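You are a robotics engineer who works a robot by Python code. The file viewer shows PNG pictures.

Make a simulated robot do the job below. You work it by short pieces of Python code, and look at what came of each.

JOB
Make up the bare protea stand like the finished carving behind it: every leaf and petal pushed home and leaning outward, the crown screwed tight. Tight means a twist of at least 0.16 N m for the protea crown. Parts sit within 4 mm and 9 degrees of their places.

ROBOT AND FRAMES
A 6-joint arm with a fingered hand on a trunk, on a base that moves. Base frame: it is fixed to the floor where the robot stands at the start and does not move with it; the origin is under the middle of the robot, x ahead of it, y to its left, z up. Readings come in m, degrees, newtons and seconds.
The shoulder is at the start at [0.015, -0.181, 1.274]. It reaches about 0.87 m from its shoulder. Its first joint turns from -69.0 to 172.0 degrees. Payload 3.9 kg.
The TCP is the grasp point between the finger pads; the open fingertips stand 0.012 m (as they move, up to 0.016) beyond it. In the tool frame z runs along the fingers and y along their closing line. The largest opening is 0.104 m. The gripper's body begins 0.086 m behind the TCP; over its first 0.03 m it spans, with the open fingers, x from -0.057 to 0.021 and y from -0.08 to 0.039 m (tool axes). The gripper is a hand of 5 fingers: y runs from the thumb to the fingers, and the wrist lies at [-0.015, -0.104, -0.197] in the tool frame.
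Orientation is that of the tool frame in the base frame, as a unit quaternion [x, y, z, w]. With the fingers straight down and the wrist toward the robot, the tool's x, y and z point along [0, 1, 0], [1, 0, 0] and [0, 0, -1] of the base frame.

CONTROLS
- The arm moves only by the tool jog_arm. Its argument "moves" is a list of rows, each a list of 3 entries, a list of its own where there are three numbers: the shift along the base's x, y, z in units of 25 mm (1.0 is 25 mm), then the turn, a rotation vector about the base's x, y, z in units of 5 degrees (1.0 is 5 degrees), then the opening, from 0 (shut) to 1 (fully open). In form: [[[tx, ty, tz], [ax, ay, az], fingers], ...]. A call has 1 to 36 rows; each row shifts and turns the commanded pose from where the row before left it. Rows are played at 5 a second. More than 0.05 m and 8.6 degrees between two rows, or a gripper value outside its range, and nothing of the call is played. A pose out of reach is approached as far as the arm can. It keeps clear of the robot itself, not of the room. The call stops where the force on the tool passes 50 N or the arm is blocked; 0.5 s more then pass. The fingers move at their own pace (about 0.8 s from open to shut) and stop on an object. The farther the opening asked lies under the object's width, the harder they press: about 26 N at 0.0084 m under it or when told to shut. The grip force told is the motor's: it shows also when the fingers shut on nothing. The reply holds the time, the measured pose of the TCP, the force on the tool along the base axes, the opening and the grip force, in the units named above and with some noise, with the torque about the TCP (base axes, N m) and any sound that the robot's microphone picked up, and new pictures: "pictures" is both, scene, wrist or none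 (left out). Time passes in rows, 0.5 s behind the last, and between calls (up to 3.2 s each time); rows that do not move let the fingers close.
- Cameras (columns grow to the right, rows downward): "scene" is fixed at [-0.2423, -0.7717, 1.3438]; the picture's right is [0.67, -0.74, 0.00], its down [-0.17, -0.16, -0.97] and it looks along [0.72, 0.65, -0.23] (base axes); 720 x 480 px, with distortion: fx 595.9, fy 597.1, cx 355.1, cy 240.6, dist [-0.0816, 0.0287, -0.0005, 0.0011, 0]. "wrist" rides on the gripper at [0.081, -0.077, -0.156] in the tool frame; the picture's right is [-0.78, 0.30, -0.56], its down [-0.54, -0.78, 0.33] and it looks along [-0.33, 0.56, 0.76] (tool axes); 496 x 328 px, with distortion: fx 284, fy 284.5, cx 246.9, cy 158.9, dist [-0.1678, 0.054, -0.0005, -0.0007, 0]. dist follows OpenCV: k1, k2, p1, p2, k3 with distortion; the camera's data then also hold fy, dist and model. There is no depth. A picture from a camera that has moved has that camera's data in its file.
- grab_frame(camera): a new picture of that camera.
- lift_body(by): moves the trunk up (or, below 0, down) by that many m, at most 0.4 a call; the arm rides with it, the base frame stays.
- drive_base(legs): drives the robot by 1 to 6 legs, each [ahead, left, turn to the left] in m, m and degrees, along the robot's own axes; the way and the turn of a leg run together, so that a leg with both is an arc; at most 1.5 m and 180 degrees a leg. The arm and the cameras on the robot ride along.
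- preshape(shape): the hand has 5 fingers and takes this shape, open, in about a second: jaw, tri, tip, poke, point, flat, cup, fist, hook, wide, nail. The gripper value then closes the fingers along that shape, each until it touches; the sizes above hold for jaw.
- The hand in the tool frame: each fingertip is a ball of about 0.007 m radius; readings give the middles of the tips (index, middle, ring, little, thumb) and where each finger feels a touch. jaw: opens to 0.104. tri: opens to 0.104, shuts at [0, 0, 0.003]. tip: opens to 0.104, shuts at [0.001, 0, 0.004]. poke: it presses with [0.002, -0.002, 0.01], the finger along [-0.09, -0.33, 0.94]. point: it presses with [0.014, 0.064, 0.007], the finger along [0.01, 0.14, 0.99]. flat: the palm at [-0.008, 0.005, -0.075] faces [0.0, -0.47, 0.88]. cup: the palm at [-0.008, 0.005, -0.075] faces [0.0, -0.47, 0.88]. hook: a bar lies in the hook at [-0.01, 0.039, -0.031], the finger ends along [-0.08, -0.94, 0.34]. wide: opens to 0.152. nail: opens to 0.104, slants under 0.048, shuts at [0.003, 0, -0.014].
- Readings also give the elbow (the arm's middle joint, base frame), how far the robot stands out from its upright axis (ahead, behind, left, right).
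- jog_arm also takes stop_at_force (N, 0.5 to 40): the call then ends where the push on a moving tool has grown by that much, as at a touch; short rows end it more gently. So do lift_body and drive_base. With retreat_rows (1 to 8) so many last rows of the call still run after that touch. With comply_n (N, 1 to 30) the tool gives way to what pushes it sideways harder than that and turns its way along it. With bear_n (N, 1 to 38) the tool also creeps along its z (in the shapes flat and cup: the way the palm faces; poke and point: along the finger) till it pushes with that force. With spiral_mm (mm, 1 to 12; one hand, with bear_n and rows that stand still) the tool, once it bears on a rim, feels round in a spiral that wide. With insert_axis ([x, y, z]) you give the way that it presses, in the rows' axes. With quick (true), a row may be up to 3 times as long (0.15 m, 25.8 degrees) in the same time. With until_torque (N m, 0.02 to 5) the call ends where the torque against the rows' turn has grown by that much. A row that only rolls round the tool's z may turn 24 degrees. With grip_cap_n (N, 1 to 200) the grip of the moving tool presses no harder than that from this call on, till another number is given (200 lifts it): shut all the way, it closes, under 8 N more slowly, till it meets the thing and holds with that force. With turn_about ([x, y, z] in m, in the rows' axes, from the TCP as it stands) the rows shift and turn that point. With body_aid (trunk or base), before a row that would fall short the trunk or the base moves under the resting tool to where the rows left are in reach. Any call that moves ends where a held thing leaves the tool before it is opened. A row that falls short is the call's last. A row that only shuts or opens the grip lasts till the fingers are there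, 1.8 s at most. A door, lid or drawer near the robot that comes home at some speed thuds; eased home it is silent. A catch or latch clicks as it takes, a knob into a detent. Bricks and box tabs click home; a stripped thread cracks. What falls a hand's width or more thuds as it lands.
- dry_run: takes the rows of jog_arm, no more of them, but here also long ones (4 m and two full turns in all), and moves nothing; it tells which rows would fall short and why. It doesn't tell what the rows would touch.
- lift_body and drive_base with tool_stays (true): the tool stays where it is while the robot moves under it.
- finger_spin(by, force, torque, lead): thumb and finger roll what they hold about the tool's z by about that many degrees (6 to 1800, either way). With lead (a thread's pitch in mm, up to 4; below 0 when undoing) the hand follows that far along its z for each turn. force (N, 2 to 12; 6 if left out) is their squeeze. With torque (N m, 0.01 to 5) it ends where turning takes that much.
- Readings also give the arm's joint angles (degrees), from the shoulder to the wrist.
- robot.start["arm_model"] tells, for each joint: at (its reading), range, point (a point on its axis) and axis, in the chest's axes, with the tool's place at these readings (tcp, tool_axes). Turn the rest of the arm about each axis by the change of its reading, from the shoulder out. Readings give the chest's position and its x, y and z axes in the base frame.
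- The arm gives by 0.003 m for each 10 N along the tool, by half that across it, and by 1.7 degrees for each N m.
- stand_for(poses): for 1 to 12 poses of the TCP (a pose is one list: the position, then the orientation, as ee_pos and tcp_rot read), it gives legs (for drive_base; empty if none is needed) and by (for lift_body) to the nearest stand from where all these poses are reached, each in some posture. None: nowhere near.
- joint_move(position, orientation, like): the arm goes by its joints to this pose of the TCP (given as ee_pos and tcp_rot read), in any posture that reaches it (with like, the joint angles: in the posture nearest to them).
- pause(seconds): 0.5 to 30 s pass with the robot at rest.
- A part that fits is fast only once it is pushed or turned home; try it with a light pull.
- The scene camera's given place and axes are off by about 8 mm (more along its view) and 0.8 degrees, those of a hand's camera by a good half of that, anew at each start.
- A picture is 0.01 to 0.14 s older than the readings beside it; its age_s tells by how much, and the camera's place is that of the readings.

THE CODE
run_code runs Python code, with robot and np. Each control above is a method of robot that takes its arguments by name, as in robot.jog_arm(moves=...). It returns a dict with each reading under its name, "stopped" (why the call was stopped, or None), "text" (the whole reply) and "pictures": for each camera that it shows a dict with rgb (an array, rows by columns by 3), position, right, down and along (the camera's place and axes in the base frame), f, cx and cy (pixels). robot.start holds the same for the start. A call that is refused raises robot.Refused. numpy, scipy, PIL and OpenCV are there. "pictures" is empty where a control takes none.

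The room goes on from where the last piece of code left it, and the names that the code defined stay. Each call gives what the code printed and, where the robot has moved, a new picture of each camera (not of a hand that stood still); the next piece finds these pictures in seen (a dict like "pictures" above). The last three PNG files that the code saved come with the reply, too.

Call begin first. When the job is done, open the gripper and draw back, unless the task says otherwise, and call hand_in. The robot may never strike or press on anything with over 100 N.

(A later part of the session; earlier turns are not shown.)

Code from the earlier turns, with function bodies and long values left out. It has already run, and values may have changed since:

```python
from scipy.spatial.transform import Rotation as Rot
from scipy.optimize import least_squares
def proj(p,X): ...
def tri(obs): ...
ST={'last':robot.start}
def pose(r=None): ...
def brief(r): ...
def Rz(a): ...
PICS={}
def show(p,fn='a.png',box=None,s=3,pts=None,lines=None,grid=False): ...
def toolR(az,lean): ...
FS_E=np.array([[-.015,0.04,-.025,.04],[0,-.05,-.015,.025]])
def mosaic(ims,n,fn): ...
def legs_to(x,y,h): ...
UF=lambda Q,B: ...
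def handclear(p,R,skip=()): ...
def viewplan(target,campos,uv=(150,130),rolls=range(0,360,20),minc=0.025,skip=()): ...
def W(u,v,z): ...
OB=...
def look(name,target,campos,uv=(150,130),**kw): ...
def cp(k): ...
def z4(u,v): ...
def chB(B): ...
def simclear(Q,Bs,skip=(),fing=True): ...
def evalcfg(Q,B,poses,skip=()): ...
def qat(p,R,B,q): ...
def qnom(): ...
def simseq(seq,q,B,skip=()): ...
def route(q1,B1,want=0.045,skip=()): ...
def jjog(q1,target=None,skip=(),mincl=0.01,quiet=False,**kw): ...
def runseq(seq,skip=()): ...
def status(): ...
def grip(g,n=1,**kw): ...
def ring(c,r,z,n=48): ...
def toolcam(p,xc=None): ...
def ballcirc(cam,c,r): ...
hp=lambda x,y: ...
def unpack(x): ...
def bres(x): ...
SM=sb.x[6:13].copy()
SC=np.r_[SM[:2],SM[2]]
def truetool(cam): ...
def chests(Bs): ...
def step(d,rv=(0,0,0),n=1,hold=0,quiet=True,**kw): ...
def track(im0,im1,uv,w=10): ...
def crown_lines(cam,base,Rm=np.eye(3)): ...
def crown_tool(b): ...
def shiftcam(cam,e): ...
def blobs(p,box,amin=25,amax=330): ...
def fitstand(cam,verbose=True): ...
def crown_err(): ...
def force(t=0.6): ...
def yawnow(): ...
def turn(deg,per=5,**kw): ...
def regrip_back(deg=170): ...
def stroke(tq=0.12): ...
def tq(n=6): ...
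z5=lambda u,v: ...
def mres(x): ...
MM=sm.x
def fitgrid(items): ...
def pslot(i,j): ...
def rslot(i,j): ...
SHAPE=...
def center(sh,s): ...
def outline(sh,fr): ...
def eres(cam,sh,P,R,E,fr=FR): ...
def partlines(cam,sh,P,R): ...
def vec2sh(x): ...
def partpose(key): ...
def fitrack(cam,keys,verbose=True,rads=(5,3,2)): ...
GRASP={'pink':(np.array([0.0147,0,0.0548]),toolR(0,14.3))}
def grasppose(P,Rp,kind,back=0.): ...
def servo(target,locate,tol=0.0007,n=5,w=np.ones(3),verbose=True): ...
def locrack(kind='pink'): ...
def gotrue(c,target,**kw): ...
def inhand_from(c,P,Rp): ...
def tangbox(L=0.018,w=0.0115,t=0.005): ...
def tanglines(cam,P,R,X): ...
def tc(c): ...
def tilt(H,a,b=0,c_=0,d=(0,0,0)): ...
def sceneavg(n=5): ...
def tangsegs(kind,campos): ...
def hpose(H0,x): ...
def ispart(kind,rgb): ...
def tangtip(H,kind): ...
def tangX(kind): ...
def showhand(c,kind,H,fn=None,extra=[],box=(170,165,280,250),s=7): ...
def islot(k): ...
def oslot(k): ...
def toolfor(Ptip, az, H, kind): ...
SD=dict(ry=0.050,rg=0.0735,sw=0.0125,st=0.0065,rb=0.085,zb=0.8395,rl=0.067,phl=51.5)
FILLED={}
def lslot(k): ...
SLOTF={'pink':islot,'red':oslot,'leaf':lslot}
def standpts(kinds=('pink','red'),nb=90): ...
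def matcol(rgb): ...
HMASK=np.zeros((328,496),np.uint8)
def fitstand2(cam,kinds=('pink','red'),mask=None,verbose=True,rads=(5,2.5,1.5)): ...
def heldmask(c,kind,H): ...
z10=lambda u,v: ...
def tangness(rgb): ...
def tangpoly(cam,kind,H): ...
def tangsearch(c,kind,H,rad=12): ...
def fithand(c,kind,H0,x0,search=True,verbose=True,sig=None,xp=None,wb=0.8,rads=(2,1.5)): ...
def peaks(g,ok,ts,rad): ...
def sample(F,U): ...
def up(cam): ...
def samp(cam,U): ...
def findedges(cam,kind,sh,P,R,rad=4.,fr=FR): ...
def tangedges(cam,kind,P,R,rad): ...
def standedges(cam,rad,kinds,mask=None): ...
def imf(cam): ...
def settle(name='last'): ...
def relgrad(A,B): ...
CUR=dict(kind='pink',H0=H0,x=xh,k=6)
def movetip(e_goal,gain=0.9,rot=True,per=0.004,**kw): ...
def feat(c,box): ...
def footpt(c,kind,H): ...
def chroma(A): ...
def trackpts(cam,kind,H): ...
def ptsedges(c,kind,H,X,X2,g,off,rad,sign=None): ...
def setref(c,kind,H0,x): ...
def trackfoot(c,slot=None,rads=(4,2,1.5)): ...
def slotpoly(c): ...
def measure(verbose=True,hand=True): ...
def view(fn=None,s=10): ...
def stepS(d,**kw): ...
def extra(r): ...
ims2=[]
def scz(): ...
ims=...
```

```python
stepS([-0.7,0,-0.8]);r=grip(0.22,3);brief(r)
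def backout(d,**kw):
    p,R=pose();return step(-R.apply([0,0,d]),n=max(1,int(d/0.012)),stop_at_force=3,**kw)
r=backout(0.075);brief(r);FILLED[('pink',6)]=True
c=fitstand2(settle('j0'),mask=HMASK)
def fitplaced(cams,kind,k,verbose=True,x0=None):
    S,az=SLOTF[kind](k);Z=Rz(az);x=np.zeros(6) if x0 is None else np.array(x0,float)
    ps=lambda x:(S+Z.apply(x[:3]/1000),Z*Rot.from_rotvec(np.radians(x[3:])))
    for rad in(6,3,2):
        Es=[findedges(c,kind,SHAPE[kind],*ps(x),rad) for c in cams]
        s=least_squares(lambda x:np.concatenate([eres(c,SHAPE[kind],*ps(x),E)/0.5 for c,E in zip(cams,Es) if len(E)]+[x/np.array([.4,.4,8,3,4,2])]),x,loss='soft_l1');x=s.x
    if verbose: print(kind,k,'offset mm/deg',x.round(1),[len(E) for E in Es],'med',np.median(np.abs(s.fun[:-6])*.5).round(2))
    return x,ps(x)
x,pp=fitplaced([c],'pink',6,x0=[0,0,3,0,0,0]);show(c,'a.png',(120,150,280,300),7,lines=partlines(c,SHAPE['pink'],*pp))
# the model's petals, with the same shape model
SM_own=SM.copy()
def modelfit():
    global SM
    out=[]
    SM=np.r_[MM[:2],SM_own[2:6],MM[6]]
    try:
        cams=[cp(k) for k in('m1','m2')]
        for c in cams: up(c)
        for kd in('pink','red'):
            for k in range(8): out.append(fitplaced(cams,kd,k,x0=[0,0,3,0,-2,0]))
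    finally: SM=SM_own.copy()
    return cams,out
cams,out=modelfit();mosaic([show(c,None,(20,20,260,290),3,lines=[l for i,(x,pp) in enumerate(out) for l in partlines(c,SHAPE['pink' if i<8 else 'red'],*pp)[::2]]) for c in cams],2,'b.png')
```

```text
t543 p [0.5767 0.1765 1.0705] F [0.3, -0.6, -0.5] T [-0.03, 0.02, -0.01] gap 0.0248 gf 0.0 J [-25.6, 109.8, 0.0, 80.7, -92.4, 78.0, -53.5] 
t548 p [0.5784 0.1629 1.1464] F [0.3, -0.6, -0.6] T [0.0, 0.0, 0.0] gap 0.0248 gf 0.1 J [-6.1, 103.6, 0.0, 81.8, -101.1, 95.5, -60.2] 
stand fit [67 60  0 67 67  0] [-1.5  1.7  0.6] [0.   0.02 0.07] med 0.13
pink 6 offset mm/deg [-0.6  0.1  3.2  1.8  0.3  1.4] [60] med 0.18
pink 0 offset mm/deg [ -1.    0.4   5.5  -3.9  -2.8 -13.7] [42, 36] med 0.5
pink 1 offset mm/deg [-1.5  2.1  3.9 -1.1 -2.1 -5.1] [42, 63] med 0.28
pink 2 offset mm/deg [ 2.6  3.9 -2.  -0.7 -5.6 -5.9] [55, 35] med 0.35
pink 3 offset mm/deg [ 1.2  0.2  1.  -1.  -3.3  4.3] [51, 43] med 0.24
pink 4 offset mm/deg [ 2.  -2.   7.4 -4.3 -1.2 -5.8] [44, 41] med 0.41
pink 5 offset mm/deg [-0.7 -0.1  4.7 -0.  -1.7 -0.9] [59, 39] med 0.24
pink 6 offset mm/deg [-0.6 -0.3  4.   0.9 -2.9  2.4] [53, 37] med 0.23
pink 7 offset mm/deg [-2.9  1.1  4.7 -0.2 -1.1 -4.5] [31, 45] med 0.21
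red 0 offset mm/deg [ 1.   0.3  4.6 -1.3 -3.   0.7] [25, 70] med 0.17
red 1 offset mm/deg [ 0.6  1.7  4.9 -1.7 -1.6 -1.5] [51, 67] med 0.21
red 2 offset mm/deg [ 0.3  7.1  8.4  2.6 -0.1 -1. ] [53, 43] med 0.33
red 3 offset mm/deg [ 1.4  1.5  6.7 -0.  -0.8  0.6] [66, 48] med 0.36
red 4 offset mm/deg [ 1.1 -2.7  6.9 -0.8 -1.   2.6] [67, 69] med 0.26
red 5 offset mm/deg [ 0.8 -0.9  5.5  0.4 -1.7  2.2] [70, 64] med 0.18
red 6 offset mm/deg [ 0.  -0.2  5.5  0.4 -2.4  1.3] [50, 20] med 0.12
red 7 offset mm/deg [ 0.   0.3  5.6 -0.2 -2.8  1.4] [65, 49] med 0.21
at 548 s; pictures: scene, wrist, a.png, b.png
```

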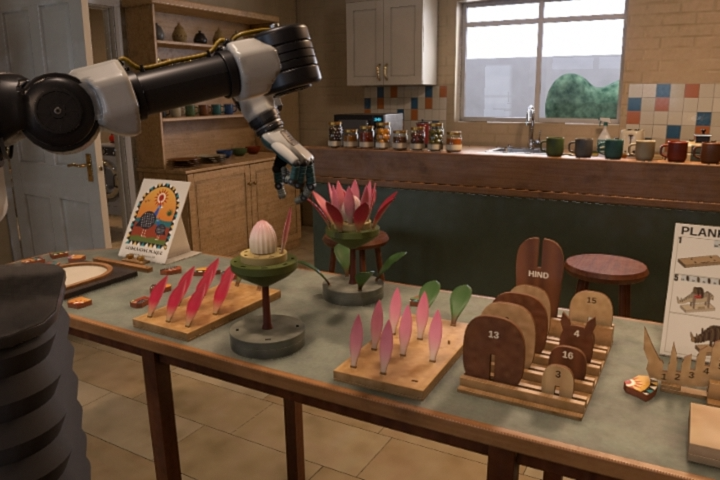

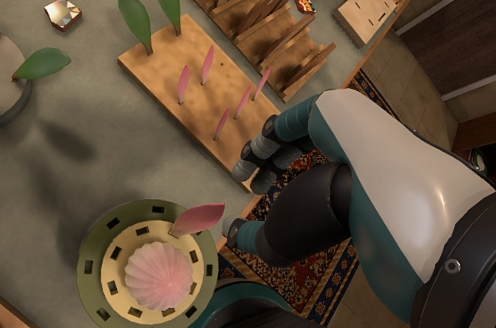

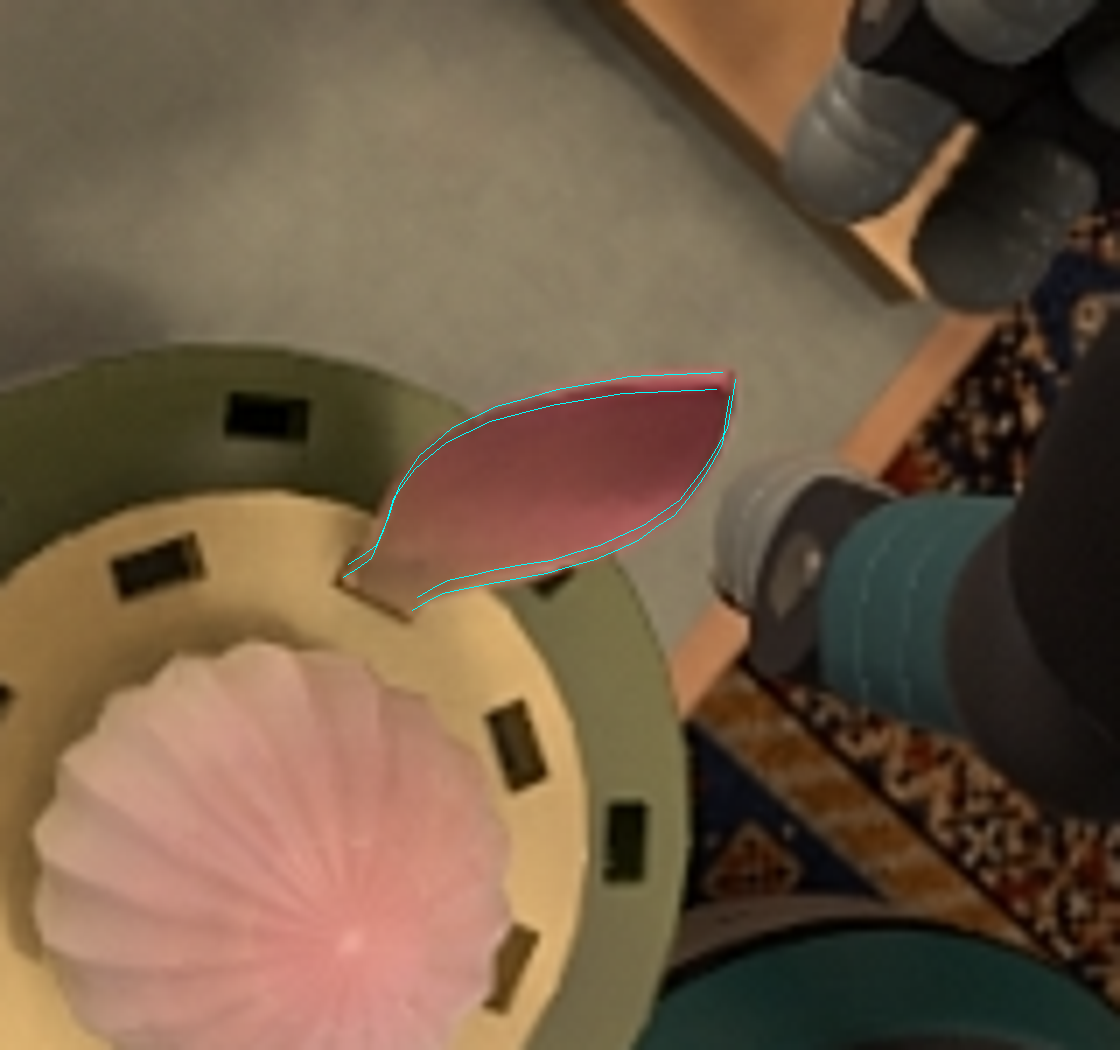

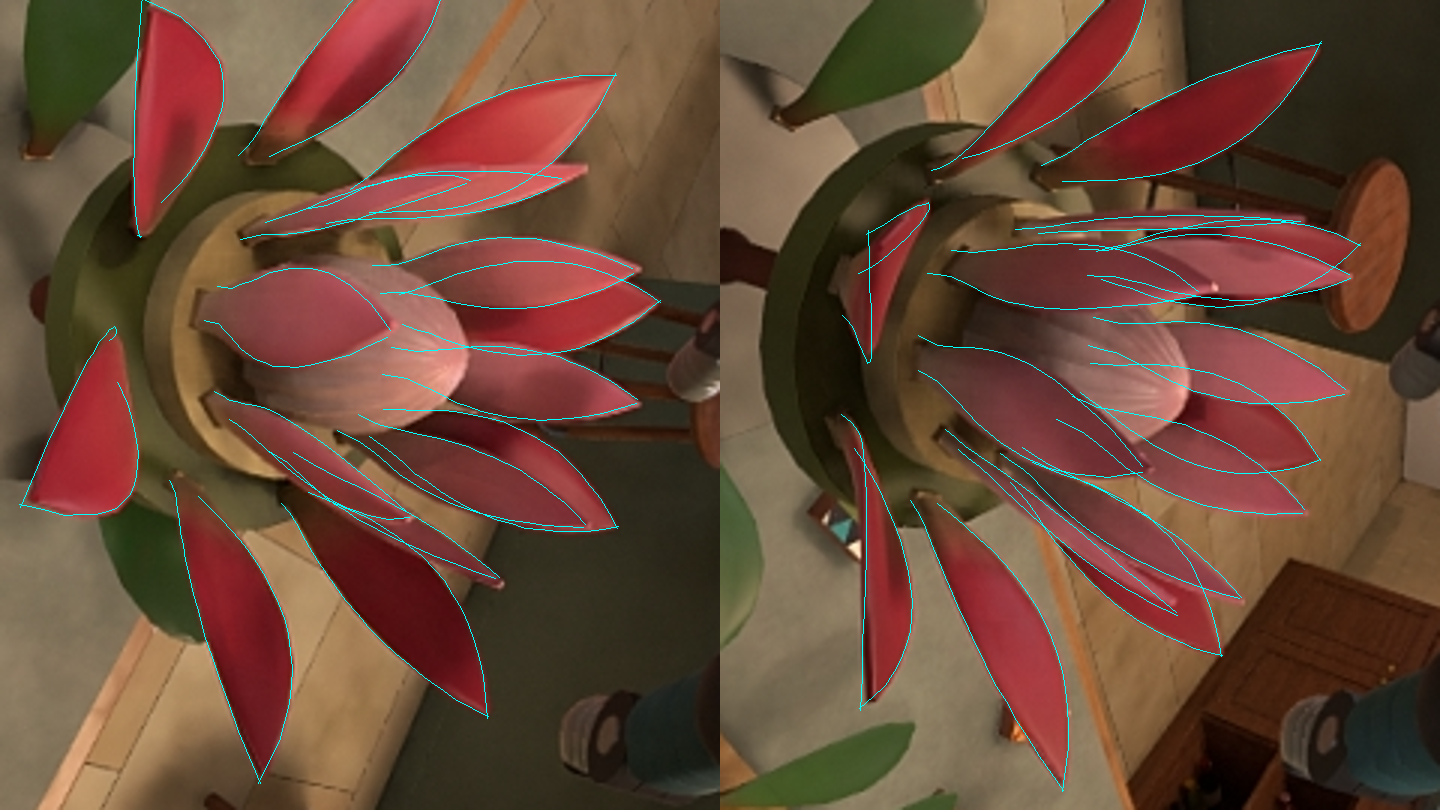

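```python
FILLED_own=dict(FILLED)
try:
    SM=np.r_[MM[:2],SM_own[2:6],MM[6]];FILLED={(kd,k):1 for kd in('pink','red') for k in range(8)}
    cams=[cp(k) for k in('m1','m2')];ims=[]
    for c in cams:
        ims.append(show(c,None,(25,50,175,210),5,lines=[proj(c,ring(SM,SD['ry'],SM[2])),proj(c,ring(SM,SD['ry'],SM[3])),proj(c,ring(SM,SD['rg'],SM[3]))]+[proj(c,SLOTF[kd](k)[0]+Rz(SLOTF[kd](k)[1]).apply([[a*SD['st']/2,b*SD['sw']/2,0] for a,b in((-1,-1),(-1,1),(1,1),(1,-1),(-1,-1))])) for kd in('pink','red') for k in range(8)]))
finally: SM=SM_own.copy();FILLED=FILLED_own
mosaic(ims,2,'a.png')
GRASP['pink']=(np.array([0.0147,0,0.0548]),toolR(0,10.0))
def locstand(): return fitstand2(settle(),mask=HMASK,verbose=False)
tg=grasppose(*pp,'pink');c=locstand();r=gotrue(c,grasppose(*pp,'pink',0.06));c=locstand();r=gotrue(c,tg,stop_at_force=2.5);brief(r);c=servo(tg,locstand,w=np.array([0.8,1,0.5]))
r=grip(0.08,2);r=grip(0.0,6,grip_cap_n=9);print(r['touch'],r['mean force'])
S,az=islot(6);f0=force(1);print(Rz(-az).apply(f0))
for i in range(6):
    r=stepS([0,0,0.7]);c=locstand();f=Rz(-az).apply(force(1));print((Rz(-az).apply(truetool(c)[0]-tg[0])*1000).round(1),f.round(1))
    if f[2]<-2.5:break
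```

```text
t553 p [0.5761 0.175  1.0778] F [0.2, -0.1, -0.3] T [0.01, 0.03, 0.0] gap 0.0248 gf 0.0 J [-24.2, 109.4, 0.0, 80.0, -92.0, 79.6, -57.6] 
   err mm [0.9 0.9 0.4] deg [-0.2 -0.1  0. ]
   err mm [ 0.   0.4 -0.3] deg [-0.1  0.1 -0. ]
[[0.0078, 0.0023, 0.0035], [-0.0081, 0.0025, 0.0034], None, None, [0.0002, -0.0029, 0.0033]] [-0.11, 0.3, -0.08]
[-0.0075  0.4613 -0.1   ]
[0.2 0.  1.5] [ 0.1  0.3 -0.1]
[0.5 0.  2. ] [ 0.  -0.1  0. ]
[0.8 0.2 2.3] [-0.3  0.1 -0.5]
[1.2 0.4 3.5] [-0.4  0.1 -0.3]
[ 0.6 -0.   4.3] [-0.1 -0.2 -0.3]
[0.9 0.2 4.7] [-0.4 -0.1 -0.4]
at 571 s; pictures: scene, wrist, a.png
```

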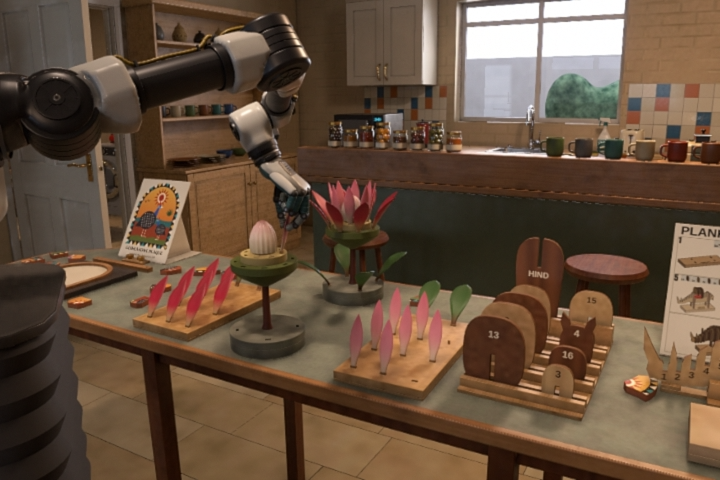

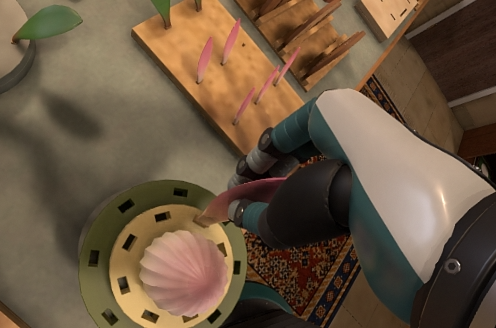

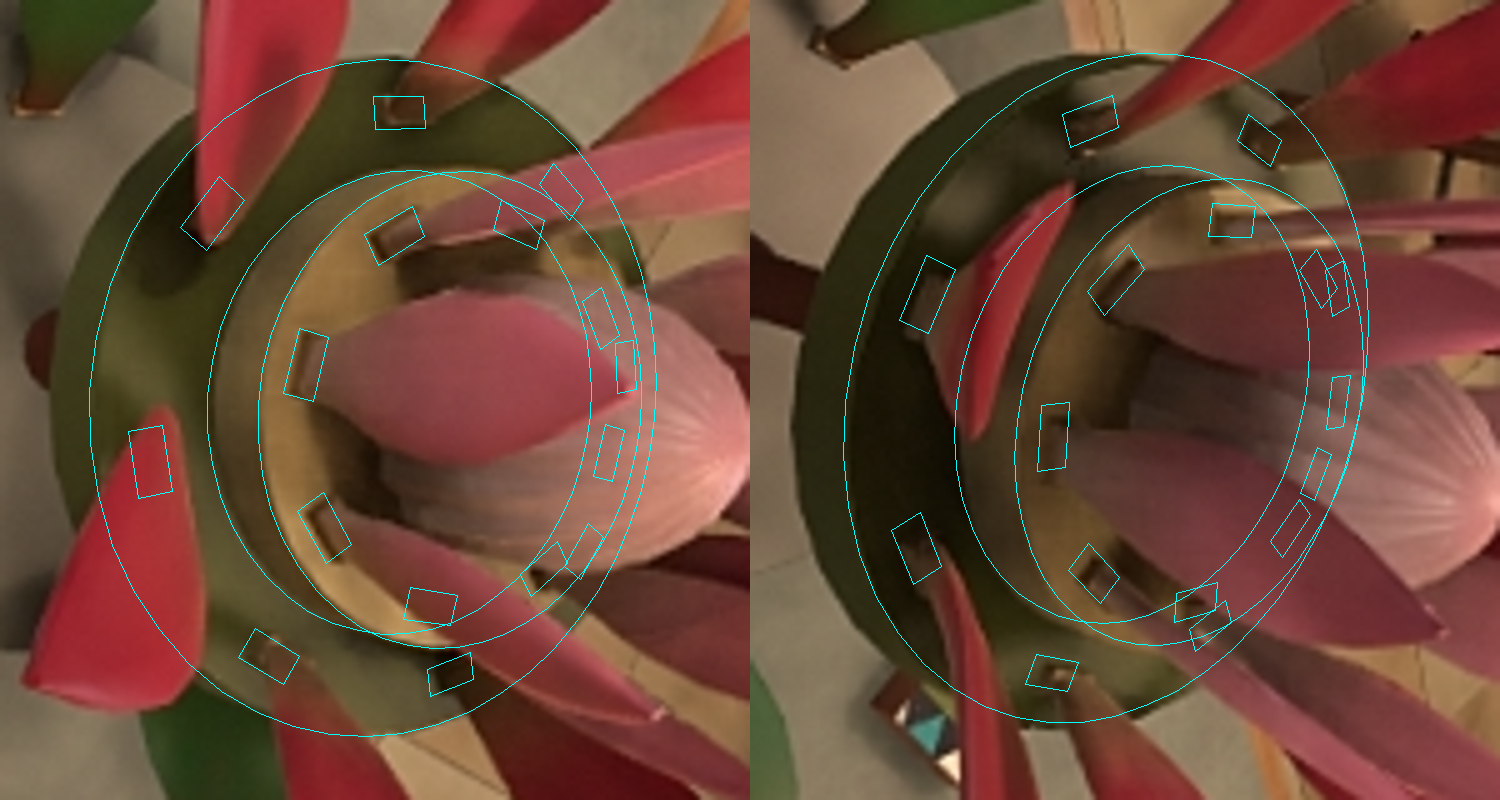

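```python
CUR.update(H0=inhand_from(dict(c),pp[0]+Rz(az).apply([0,0,0.0042]),pp[1]),x=np.zeros(6),kind='pink',k=6);print(CUR['H0'][0])
grip(0.0,2,grip_cap_n=16);measure(hand=False);ims=[]
for i in range(16):
    f=CUR['f'];dr=np.clip((f[0]-0.22*max(f[2],0))*0.25,-0.7,0.7);dt=np.clip(f[1]*0.2,-.5,.5)
    r=stepS([dr-0.15*(f[2]>1.5),dt,-1.2],per=0.0007,stop_at_force=7);print(r['stopped'],extra(r),r['ft_force'],r['touch'][4]);measure(hand=False);ims.append(show(CUR['c'],None,(185,195,235,235),6))
    if CUR['f'][2]>15 or CUR['e'][2]<-0.020:break
mosaic(ims,6,'a.png')
```

```text
[-0.0003 -0.0057  0.0611]
 tip(r,t,z) [ -0.7   0.7 -11. ] rot [1.8 0.3 1.4] F [-0.4  0.3 -0.6] | foot [0. 0.] 1.00 [ 6 20  5  0] | stand (201, 211)
None [] [0.2, 0.3, 0.7] [0.0002, -0.0019, 0.0022]
 tip(r,t,z) [ -1.   -0.2 -11.5] rot [1.8 0.3 1.4] F [-0.1 -0.2  0.5] | foot [0. 0.] 1.00 [ 6 20  5  0] | stand (204, 216)
None [] [-0.1, -1.2, 2.5] [-0.0006, -0.0045, 0.0026]
 tip(r,t,z) [ -0.4  -0.1 -12.3] rot [1.8 0.2 1.3] F [-0.2 -0.3  2.2] | foot [0. 0.] 1.00 [ 6 20  5  0] | stand (201, 211)
None [] [-0.9, 0.2, 1.5] [-0.0001, -0.0029, 0.0029]
 tip(r,t,z) [ -0.8   0.4 -14.1] rot [1.8 0.4 1.3] F [-0.4 -0.3  0.8] | foot [0. 0.] 1.00 [ 6 20  5  0] | stand (193, 208)
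None [] [-0.2, 0.3, 1.7] [-0.0002, -0.0028, 0.0033]
 tip(r,t,z) [ -1.8   0.1 -15.7] rot [1.8 0.3 1.4] F [-0.6 -0.2  1.1] | foot [0. 0.] 1.00 [ 6 20  5  0] | stand (196, 207)
None [] [0.2, -0.4, 0.8] [-0.0005, -0.0024, 0.0029]
 tip(r,t,z) [ -1.8   0.  -15.8] rot [1.8 0.3 1.4] F [0.3 0.3 1.2] | foot [0. 0.] 1.00 [ 6 20  5  0] | stand (194, 206)
None [] [0.3, 0.5, 4.0] [0.0002, -0.0032, 0.0028]
 tip(r,t,z) [ -1.7   0.5 -16.5] rot [1.9 0.4 1.3] F [0.8 0.1 3.8] | foot [0. 0.] 1.00 [ 6 20  5  0] | stand (193, 205)
None [] [0.5, -1.2, 7.7] [0.0009, -0.0033, 0.0028]
 tip(r,t,z) [ -1.7   0.7 -16.7] rot [1.8 0.4 1.3] F [1.  0.2 6.7] | foot [0. 0.] 1.00 [ 6 20  5  0] | stand (189, 203)
None [] [1.0, -1.2, 8.4] [-0.0007, -0.0028, 0.0036]
 tip(r,t,z) [ -1.4   0.8 -17.1] rot [1.9 0.3 1.4] F [1.  0.6 9. ] | foot [0. 0.] 1.00 [ 6 20  5  0] | stand (192, 201)
None [] [1.8, -1.5, 10.6] [0.0004, -0.0036, 0.0037]
 tip(r,t,z) [ -1.6   1.3 -17.2] rot [1.9 0.3 1.3] F [ 2.1  0.6 11. ] | foot [0. 0.] 1.00 [ 6 20  5  0] | stand (185, 197)
None [] [0.8, -1.8, 12.4] [-0.0004, -0.0034, 0.0031]
 tip(r,t,z) [ -1.9   1.5 -17.5] rot [1.9 0.3 1.3] F [ 2.3 -0.  12.5] | foot [0. 0.] 1.00 [ 6 20  5  0] | stand (191, 200)
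None [] [0.4, -3.1, 13.9] [0.0001, -0.003, 0.0028]
 tip(r,t,z) [ -2.    1.8 -18.5] rot [2.  0.3 1.3] F [ 2.3 -0.1 14.4] | foot [0. 0.] 1.00 [ 6 20  5  0] | stand (184, 192)
None [] [2.1, -3.0, 13.7] [0.0008, -0.0031, 0.0031]
 tip(r,t,z) [ -2.8   1.5 -19. ] rot [2.1 0.3 1.3] F [ 2.4  0.5 14.3] | foot [0. 0.] 1.00 [ 6 20  5  0] | stand (191, 201)
None [] [0.8, -1.4, 13.9] [0.0005, -0.0031, 0.0025]
 tip(r,t,z) [ -3.1   2.  -20. ] rot [1.9 0.2 1.3] F [ 2.4  0.  14.1] | foot [0. 0.] 1.00 [ 6 20  5  0] | stand (187, 197)
at 588 s; pictures: scene, wrist, a.png
```

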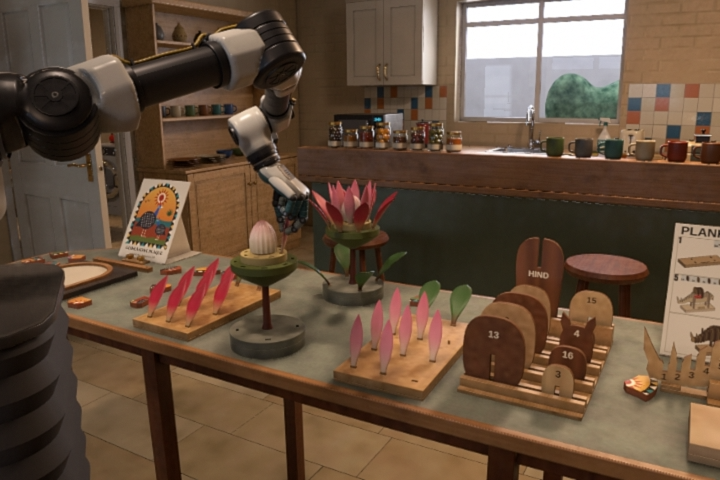

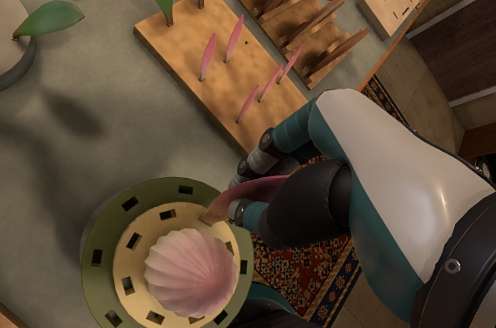

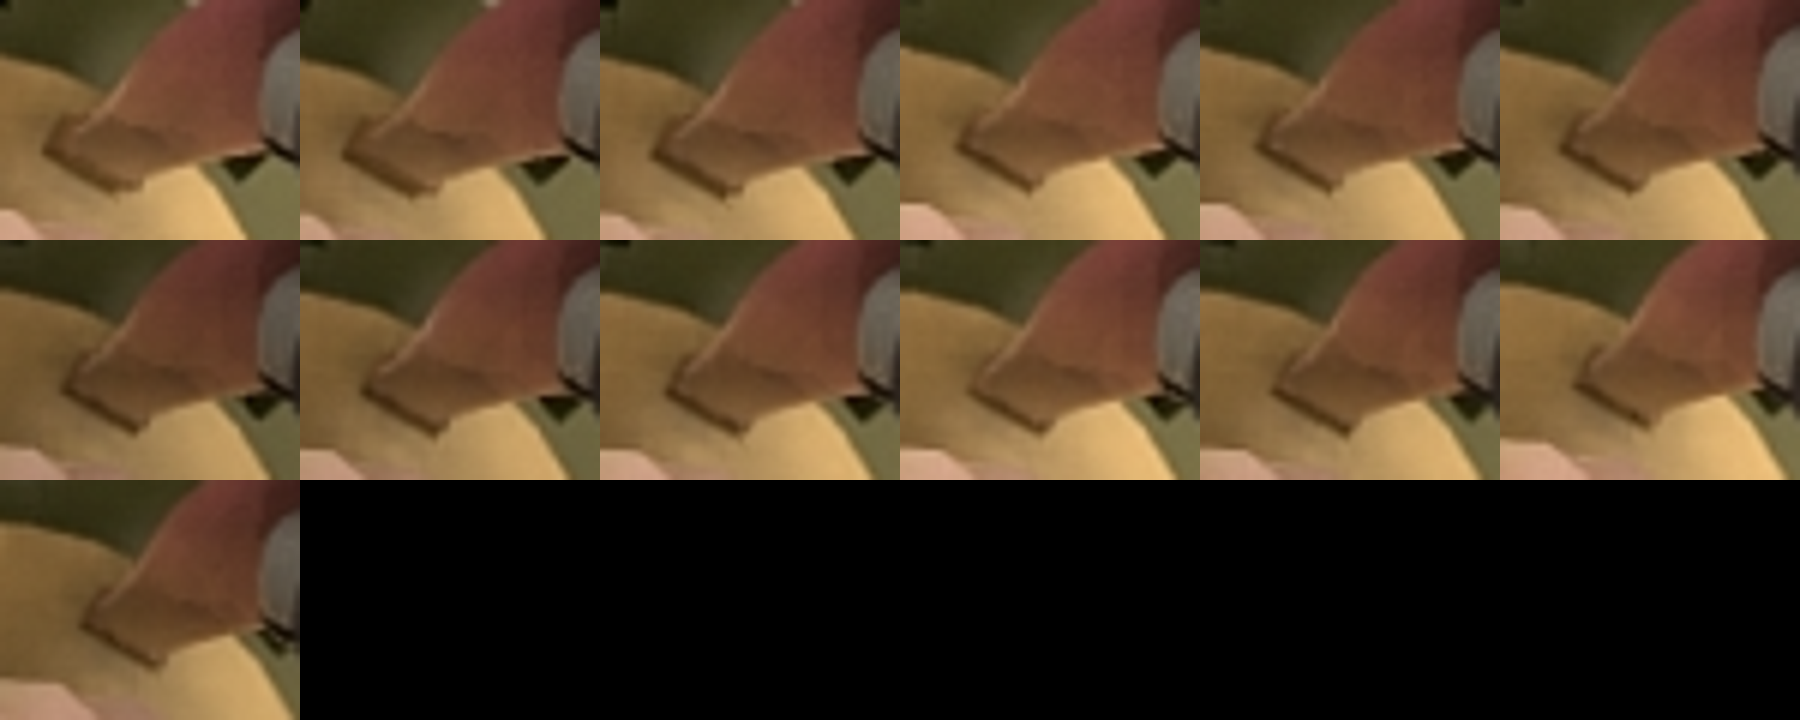

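```python
ims=[]
for i in range(14):
    f=CUR['f'];dr=np.clip((f[0]-0.22*f[2])*0.25,-0.7,0.7);dt=np.clip(f[1]*0.2,-.5,.5)
    r=stepS([dr+0.12,dt,1.2 if f[2]>4 else 0.6],per=0.002);measure(hand=False);ims.append(show(CUR['c'],None,(185,195,235,235),6))
    if CUR['f'][2]<-2.5 or CUR['e'][2]>-0.0165:break
mosaic(ims,6,'a.png')
```

```text
tip(r,t,z) [ -3.2   1.7 -19.7] rot [2.  0.2 1.3] F [ 2.   0.2 11. ] | foot [0. 0.] 1.00 [ 6 20  5  0] | stand (193, 201)
 tip(r,t,z) [ -2.8   1.4 -19.7] rot [1.9 0.3 1.3] F [1.4 0.1 8.5] | foot [0. 0.] 1.00 [ 6 20  5  0] | stand (187, 199)
 tip(r,t,z) [ -3.3   1.8 -19.6] rot [1.9 0.3 1.3] F [1.3 0.4 8.8] | foot [0. 0.] 1.00 [ 6 20  5  0] | stand (188, 200)
 tip(r,t,z) [ -3.6   1.4 -19. ] rot [1.9 0.2 1.3] F [1.1 0.3 4.2] | foot [0. 0.] 1.00 [ 6 20  5  0] | stand (192, 203)
 tip(r,t,z) [ -3.6   1.4 -19. ] rot [1.9 0.2 1.3] F [1.1 0.1 4.3] | foot [0. 0.] 1.00 [ 6 20  5  0] | stand (193, 203)
 tip(r,t,z) [ -3.6   0.6 -18.8] rot [1.8 0.2 1.3] F [0.4 0.  2.6] | foot [0. 0.] 1.00 [ 6 20  5  0] | stand (197, 206)
 tip(r,t,z) [ -3.9   0.7 -18.5] rot [1.7 0.4 1.4] F [-0.1 -0.3 -0.7] | foot [0. 0.] 1.00 [ 6 20  5  0] | stand (200, 208)
 tip(r,t,z) [ -3.7   0.8 -18.3] rot [1.8 0.3 1.4] F [-0.7 -0.1 -0.7] | foot [0. 0.] 1.00 [ 6 20  5  0] | stand (199, 207)
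 tip(r,t,z) [ -3.6   0.7 -17.8] rot [1.8 0.3 1.4] F [-1.4 -0.2 -3.4] | foot [0. 0.] 1.00 [ 6 20  5  0] | stand (200, 208)
at 596 s; pictures: scene, wrist, a.png
```

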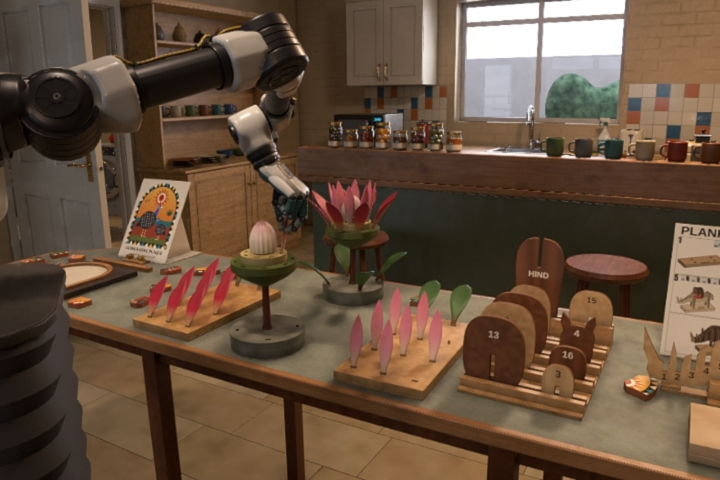

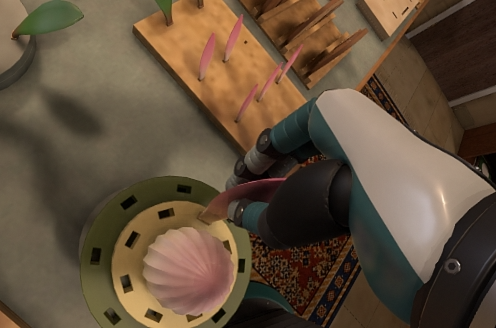

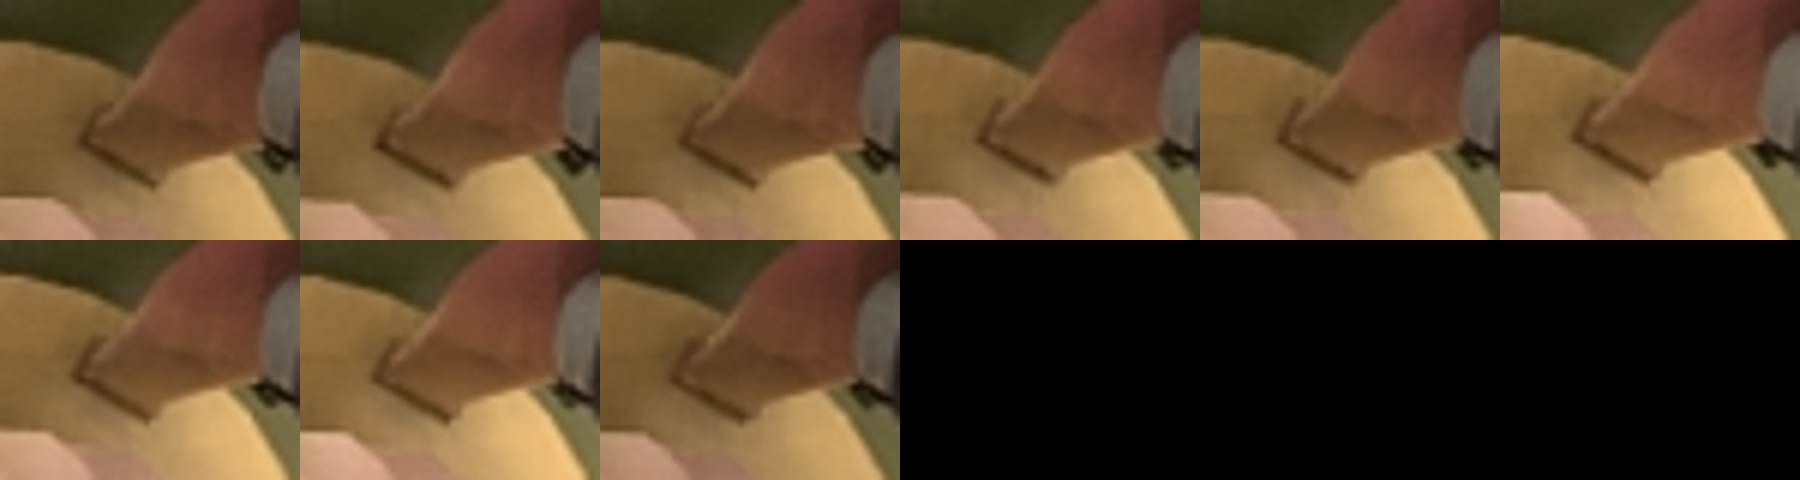

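```python
for i in range(6):
    f=Rz(-az).apply(force(1.5));r=stepS([np.clip((f[0]-0.22*f[2])*0.5,-0.6,0.6),np.clip(f[1]*0.3,-.5,.5),0.3 if f[2]>-2.5 else 0],per=0.002);measure(hand=False);print('      ',ST['last']['torque'])
    if CUR['e'][2]>-0.0162:break
show(CUR['c'],'a.png',(185,195,235,235),12)
```

```text
tip(r,t,z) [ -3.5   0.3 -16.8] rot [1.8 0.4 1.4] F [0.1 0.  0.5] | foot [0. 0.] 1.00 [ 6 20  5  0] | stand (199, 208)
       [-0.03, 0.02, -0.02]
 tip(r,t,z) [ -3.6   0.3 -16.8] rot [1.8 0.4 1.4] F [-0.1 -0.2  0.5] | foot [0. 0.] 1.00 [ 6 20  5  0] | stand (202, 208)
       [-0.04, 0.0, 0.0]
 tip(r,t,z) [ -4.   -0.1 -16.4] rot [1.8 0.4 1.4] F [-0.3 -0.4  0. ] | foot [0. 0.] 1.00 [ 6 20  5  0] | stand (201, 210)
       [0.0, 0.01, 0.0]
 tip(r,t,z) [ -4.   -0.  -16.3] rot [1.8 0.4 1.4] F [ 0.1  0.5 -0.2] | foot [0. 0.] 1.00 [ 6 20  5  0] | stand (202, 210)
       [-0.01, -0.02, 0.0]
 tip(r,t,z) [ -4.    0.1 -16.3] rot [1.8 0.4 1.4] F [0.2 0.2 0. ] | foot [0. 0.] 1.00 [ 6 20  5  0] | stand (202, 210)
       [0.05, -0.01, 0.01]
 tip(r,t,z) [ -4.    0.1 -16.3] rot [1.8 0.4 1.4] F [-0.2  0.1 -0.1] | foot [0. 0.] 1.00 [ 6 20  5  0] | stand (201, 210)
       [0.01, -0.01, -0.04]
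at 610 s; pictures: scene, wrist, a.png
```

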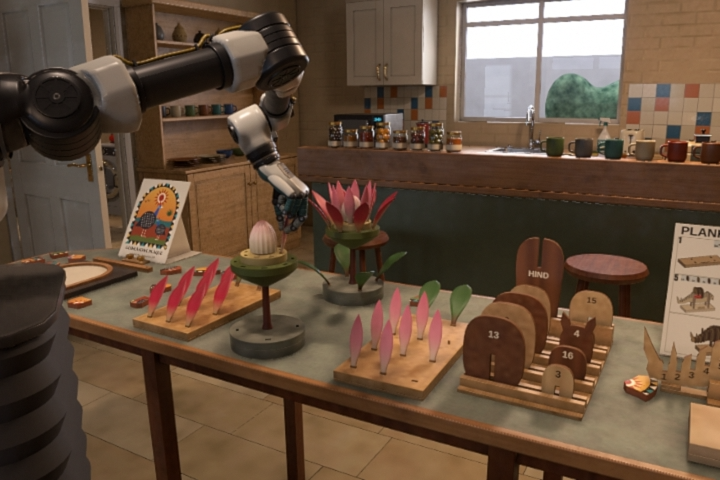

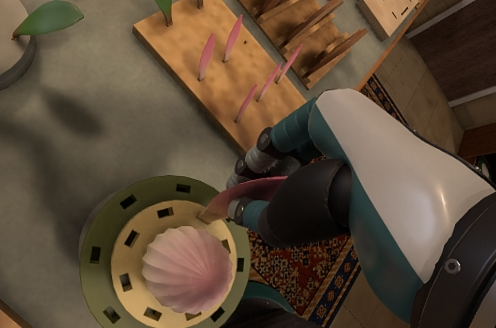

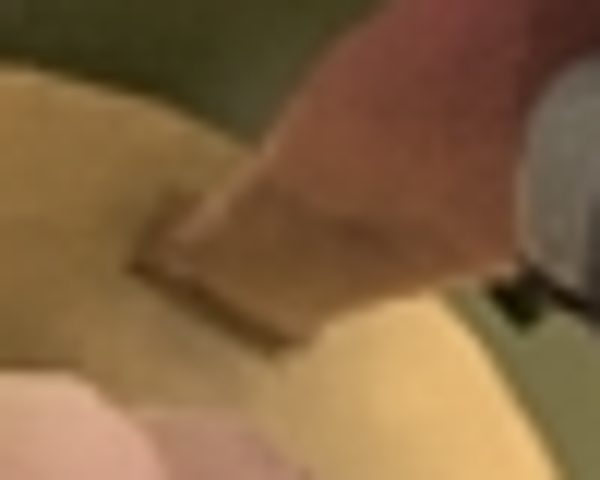

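```python
def push(Fmax,slope,nmax=20,dz=1.2,zmin=-0.026,verbose=True):
    log=[]
    for i in range(nmax):
        f=CUR['f'];dr=np.clip((f[0]-slope*max(f[2],0))*0.25,-0.7,0.7);dt=np.clip(f[1]*0.2,-.5,.5)
        r=stepS([dr-0.6*slope*(f[2]>1.5),dt,-dz],per=0.0007,stop_at_force=7)
        if extra(r): print(extra(r))
        measure(hand=False,verbose=False);log.append(np.r_[CUR['e']*1000,CUR['f']])
        if CUR['f'][2]>Fmax or CUR['e'][2]<zmin:break
    if verbose: print(np.array(log).round(1).T)
def unload(slope):
    for i in range(8):
        f=CUR['f']
        if f[2]<2.0 and np.hypot(f[0],f[1])<1.5: break
        stepS([np.clip(f[0]*0.15,-1,1),np.clip(f[1]*0.15,-.6,.6),np.clip((f[2]-1)*0.3,0,3)],per=0.002);CUR['f']=Rz(-SLOTF[CUR['kind']](CUR['k'])[1]).apply(force(0.5))
push(7,0.22);unload(0.22);grip(0.22,3);backout(0.075)
OB['stand']=('c',0,0,0.085,1.035);OB['crown']=('c',0,0,0.072,1.128);FS=FS_E
sT=sceneavg(8)
T=np.r_[SC[:2],1.06]
look('k1',T,T+Rz(60).apply([-0.17,-0.13,0.17]),uv=(150,150))
look('k2',T,T+Rz(95).apply([-0.22,0.10,0.15]),uv=(150,150))
mosaic([show(PICS[k],None,(50,60,250,260),4) for k in('k1','k2') if k in PICS],2,'a.png')
```

```text
[[ -3.5  -4.   -3.6  -3.8  -3.9  -3.8]
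 [  0.8   0.3   0.9   0.4   1.2   1.1]
 [-16.8 -18.2 -18.5 -18.8 -19.  -19.3]
 [  0.2   0.1  -0.2   0.    0.6   0.7]
 [  0.2   0.2  -0.4   0.1   0.3   0.4]
 [  0.5   0.4   0.9   3.    5.5   7.6]]
  sc50 [-40. 117.   0.  74.   9.  63.  11.] [-0.08  0.09 49.1   1.33] [0.5851 0.1981 1.1708] [ 0.3216  0.6029 -0.7301]
route clearance 0.049 [('lift', 1.33), ('turn', 49.1), ('xy', [-0.08, 0.09]), ('lift', 1.33)]
  left over [-0.0006 -0.0005 -0.0038] 0.4
t636 p [0.5843 0.2001 1.1728] F [0.7, -0.2, 0.5] T [-0.01, 0.01, 0.0] gap 0.0232 gf 0.1 J [-39.6, 114.6, 0.0, 73.0, 8.0, 64.5, 10.1] 
  sc50 [-42. 121.   0.  85.  33.  44.  11.] [-0.12  0.15 35.73  1.33] [0.5702 0.1574 1.1662] [ 0.5279  0.4503 -0.7201]
route clearance 0.050 [('lift', 1.33), ('turn', 35.73), ('xy', [-0.12, 0.15]), ('lift', 1.33)]
  left over [-0.0053  0.0052  0.0016] 0.2
t645 p [0.5679 0.161  1.1683] F [0.4, 0.2, 0.4] T [0.01, 0.03, -0.02] gap 0.0232 gf 0.0 J [-41.4, 121.7, 0.0, 86.3, 34.5, 42.6, 11.0]
at 645 s; pictures: scene, wrist, a.png
```

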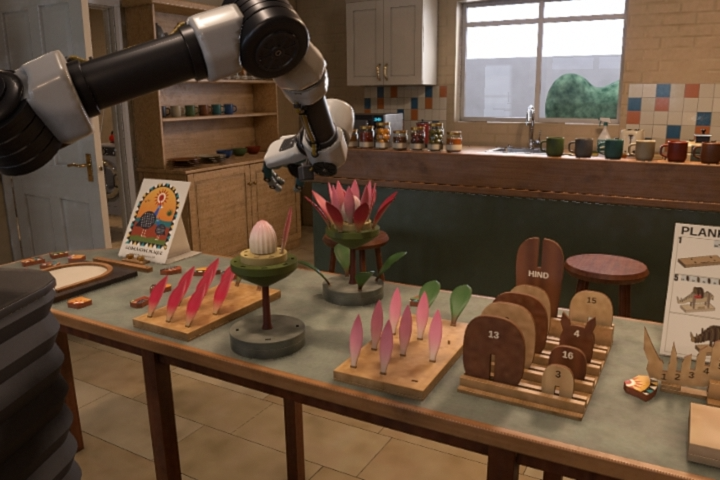

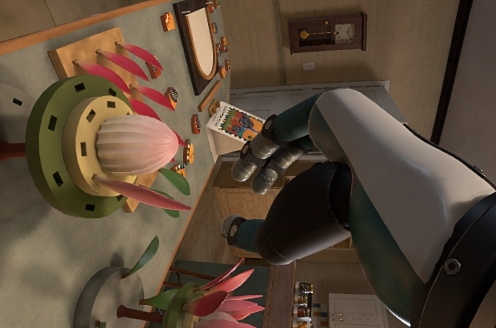

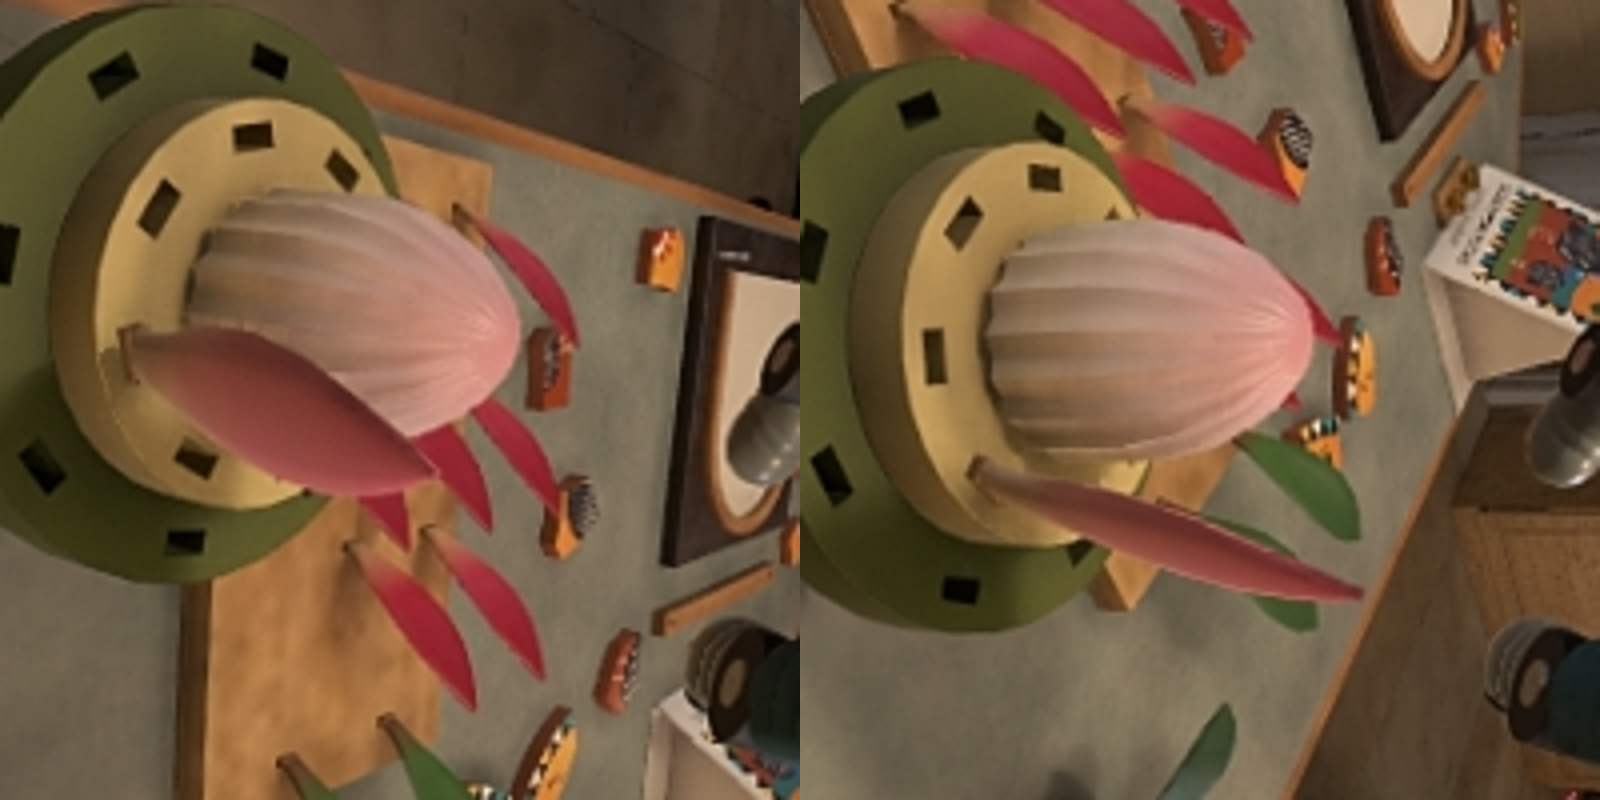

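```python
def rimfit(cam,C0,verbose=True):
    a=np.linspace(0,2*np.pi,180,endpoint=False);er=np.c_[np.cos(a),np.sin(a),0*a];e=np.zeros(6);up(cam)
    P=np.r_[np.r_[C0[:2],SM[2]]+SD['ry']*er,np.r_[C0[:2],SM[3]]+SD['ry']*er,np.r_[C0[:2],SM[3]]+SD['rg']*er];Nn=np.r_[er,er,er];ty=np.repeat([0,1,2],180)
    front=((cam['position']-P)*Nn).sum(1)>0.02
    for rad in(5,3,2,1.5):
        c=shiftcam(cam,e);U=proj(c,P);T=proj(c,P+0.001*np.cross([0,0,1.],Nn))-U;T/=np.linalg.norm(T,axis=1)[:,None];N=np.c_[T[:,1],-T[:,0]];N*=np.sign(((proj(c,P+0.001*Nn)-U)*N).sum(1))[:,None]
        ts=np.arange(-rad,rad+.01,0.25);S=U[:,None]+ts[None,:,None]*N[:,None];n_=N[:,None];A=samp(cam,S-1.5*n_);B=samp(cam,S+1.5*n_);g=relgrad(samp(cam,S-.5*n_),samp(cam,S+.5*n_))
        yA=(A[...,0]>1.12*A[...,1])&(A[...,0]<1.55*A[...,1])&(A[...,2]<0.72*A[...,1]);gA=(A[...,0]<1.12*A[...,1])&(A[...,2]<0.72*A[...,1])
        yB=(B[...,0]>1.12*B[...,1])&(B[...,0]<1.55*B[...,1])&(B[...,2]<0.72*B[...,1]);gB=(B[...,0]<1.15*B[...,1])&(B[...,2]<0.72*B[...,1])
        ok=np.where((ty==0)[:,None],yA&np.where(front[:,None],yB&(B.sum(2)<0.9*A.sum(2)),gB),np.where((ty==1)[:,None],front[:,None]&yA&gB,gA&np.where(front[:,None],gB&(np.abs(np.log(B.sum(2)/A.sum(2)))>0.1),~gB&~ispart('pink',B))))
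        t,sc=peaks(g,ok&(g>4),ts,rad);k=sc>0;E=(U+t[:,None]*N)[k]
        s=least_squares(lambda e:np.r_[((proj(shiftcam(cam,e),P[k])-E)*N[k]).sum(1)/0.4,e[:3]/0.005,e[3:]/0.001],e,x_scale=.001,loss='cauchy' if rad<4 else 'soft_l1');e=s.x
    print('rim',np.bincount(ty[k]),(e[:3]*1000).round(1),'med %.2f'%np.median(np.abs(s.fun[:-6])*.4));c=shiftcam(cam,e);c['E']=E;return c
cm=[rimfit(cp(k),MM) for k in('m1','m2')];ck=[rimfit(cp(k),SC) for k in('k1','k2')]
for k in('k1','k2'): fitstand2(cp(k))
z4b=lambda u,v:np.array([50+(u+.5)/4-.5,60+(v+.5)/4-.5])
a1,e=tri([(cm[0],z5(748,607)),(cm[1],z5(768,655))]);print('model apex',(a1-np.r_[MM[:2],SM[2]])*1000,e)
a2,e=tri([(ck[0],z4b(497,338)),(ck[1],z4b(1295-800,338))]);print('my apex',(a2-SC)*1000,e)
fitplaced(ck,'pink',6,x0=[0,0,2,0,0,0])
try:
    SM=np.r_[MM[:2],SM_own[2:6],MM[6]]
    for kd,ks in(('pink',(3,4,5,6,7)),('red',(0,1,4,5,6,7))):
        for k in ks: fitplaced(cm,kd,k,x0=[0,0,2,0,-2,0])
finally: SM=SM_own.copy()
ims=[]
for c,C0 in zip(cm+ck,(MM,MM,SC,SC)):
    u=proj(c,np.r_[C0[:2],1.05]);ims.append(show(c,None,(u[0]-75,u[1]-55,u[0]+55,u[1]+55),6,pts=c['E'],lines=[proj(c,np.r_[C0[:2],SM[2]+0.005]+np.array([[r_*np.cos(t),r_*np.sin(t),h] for t in np.linspace(0,6.3,50)])) for h,r_ in [(0,0.028),(0.05,0.021),(0.06,0.0135),(0.066,0.005)]]))
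mosaic(ims,2,'a.png')
```

```text
rim [74 68 19] [ 0.6 -0.2 -1.4] med 0.15
rim [61 11  4] [-0.5  1.8  0. ] med 0.19
rim [116  65  88] [ 0.5 -0.6  0.3] med 0.15
rim [92 68 76] [ 0.3 -0.5  0.3] med 0.18
stand fit [24 27  0 45 60  0] [ 1.7 -0.8 -0.2] [-0.   -0.03 -0.02] med 0.11
stand fit [22 17  0 40 61  0] [ 0.2 -1.6 -1.8] [ 0.    0.03 -0.08] med 0.11
model apex [ 2.0273 -0.6965 69.4046] [array([1.2, 0.5]), array([-1.2,  0.3])]
my apex [-0.2081 -1.9736 69.7175] [array([-0.2, -0. ]), array([ 0.2, -0.1])]
pink 6 offset mm/deg [ 0.7 -0.9  2.7 -0.5 -0.5  0.2] [40, 57] med 0.22
pink 3 offset mm/deg [ 0.3 -0.8 -0.9 -1.2 -3.3  4.5] [53, 44] med 0.28
pink 4 offset mm/deg [ 0.4 -1.9  4.4 -4.3 -1.  -5.1] [45, 41] med 0.45
pink 5 offset mm/deg [-1.3  0.7  4.  -0.9 -1.3 -0.8] [60, 39] med 0.27
pink 6 offset mm/deg [-0.   0.1  2.8 -0.1 -2.4  2.5] [54, 38] med 0.22
pink 7 offset mm/deg [-0.3  2.2  3.3  0.4 -1.8 -1.7] [33, 46] med 0.21
red 0 offset mm/deg [ 2.5  0.4  3.1 -1.2 -2.6 -0.1] [26, 71] med 0.15
red 1 offset mm/deg [ 1.8  0.2  2.6 -2.1 -2.  -1.7] [52, 66] med 0.18
red 4 offset mm/deg [ 1.2 -1.3  5.4 -0.3 -1.2  2.5] [67, 71] med 0.17
red 5 offset mm/deg [ 1.1  0.4  3.3  0.1 -1.1  2.6] [70, 63] med 0.2
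red 6 offset mm/deg [ 0.6 -0.4  4.6 -0.5 -1.1  1.7] [52, 22] med 0.13
red 7 offset mm/deg [ 0.7  0.6  4.8 -0.3 -1.2  1.1] [61, 48] med 0.21
at 645 s; pictures: a.png
```

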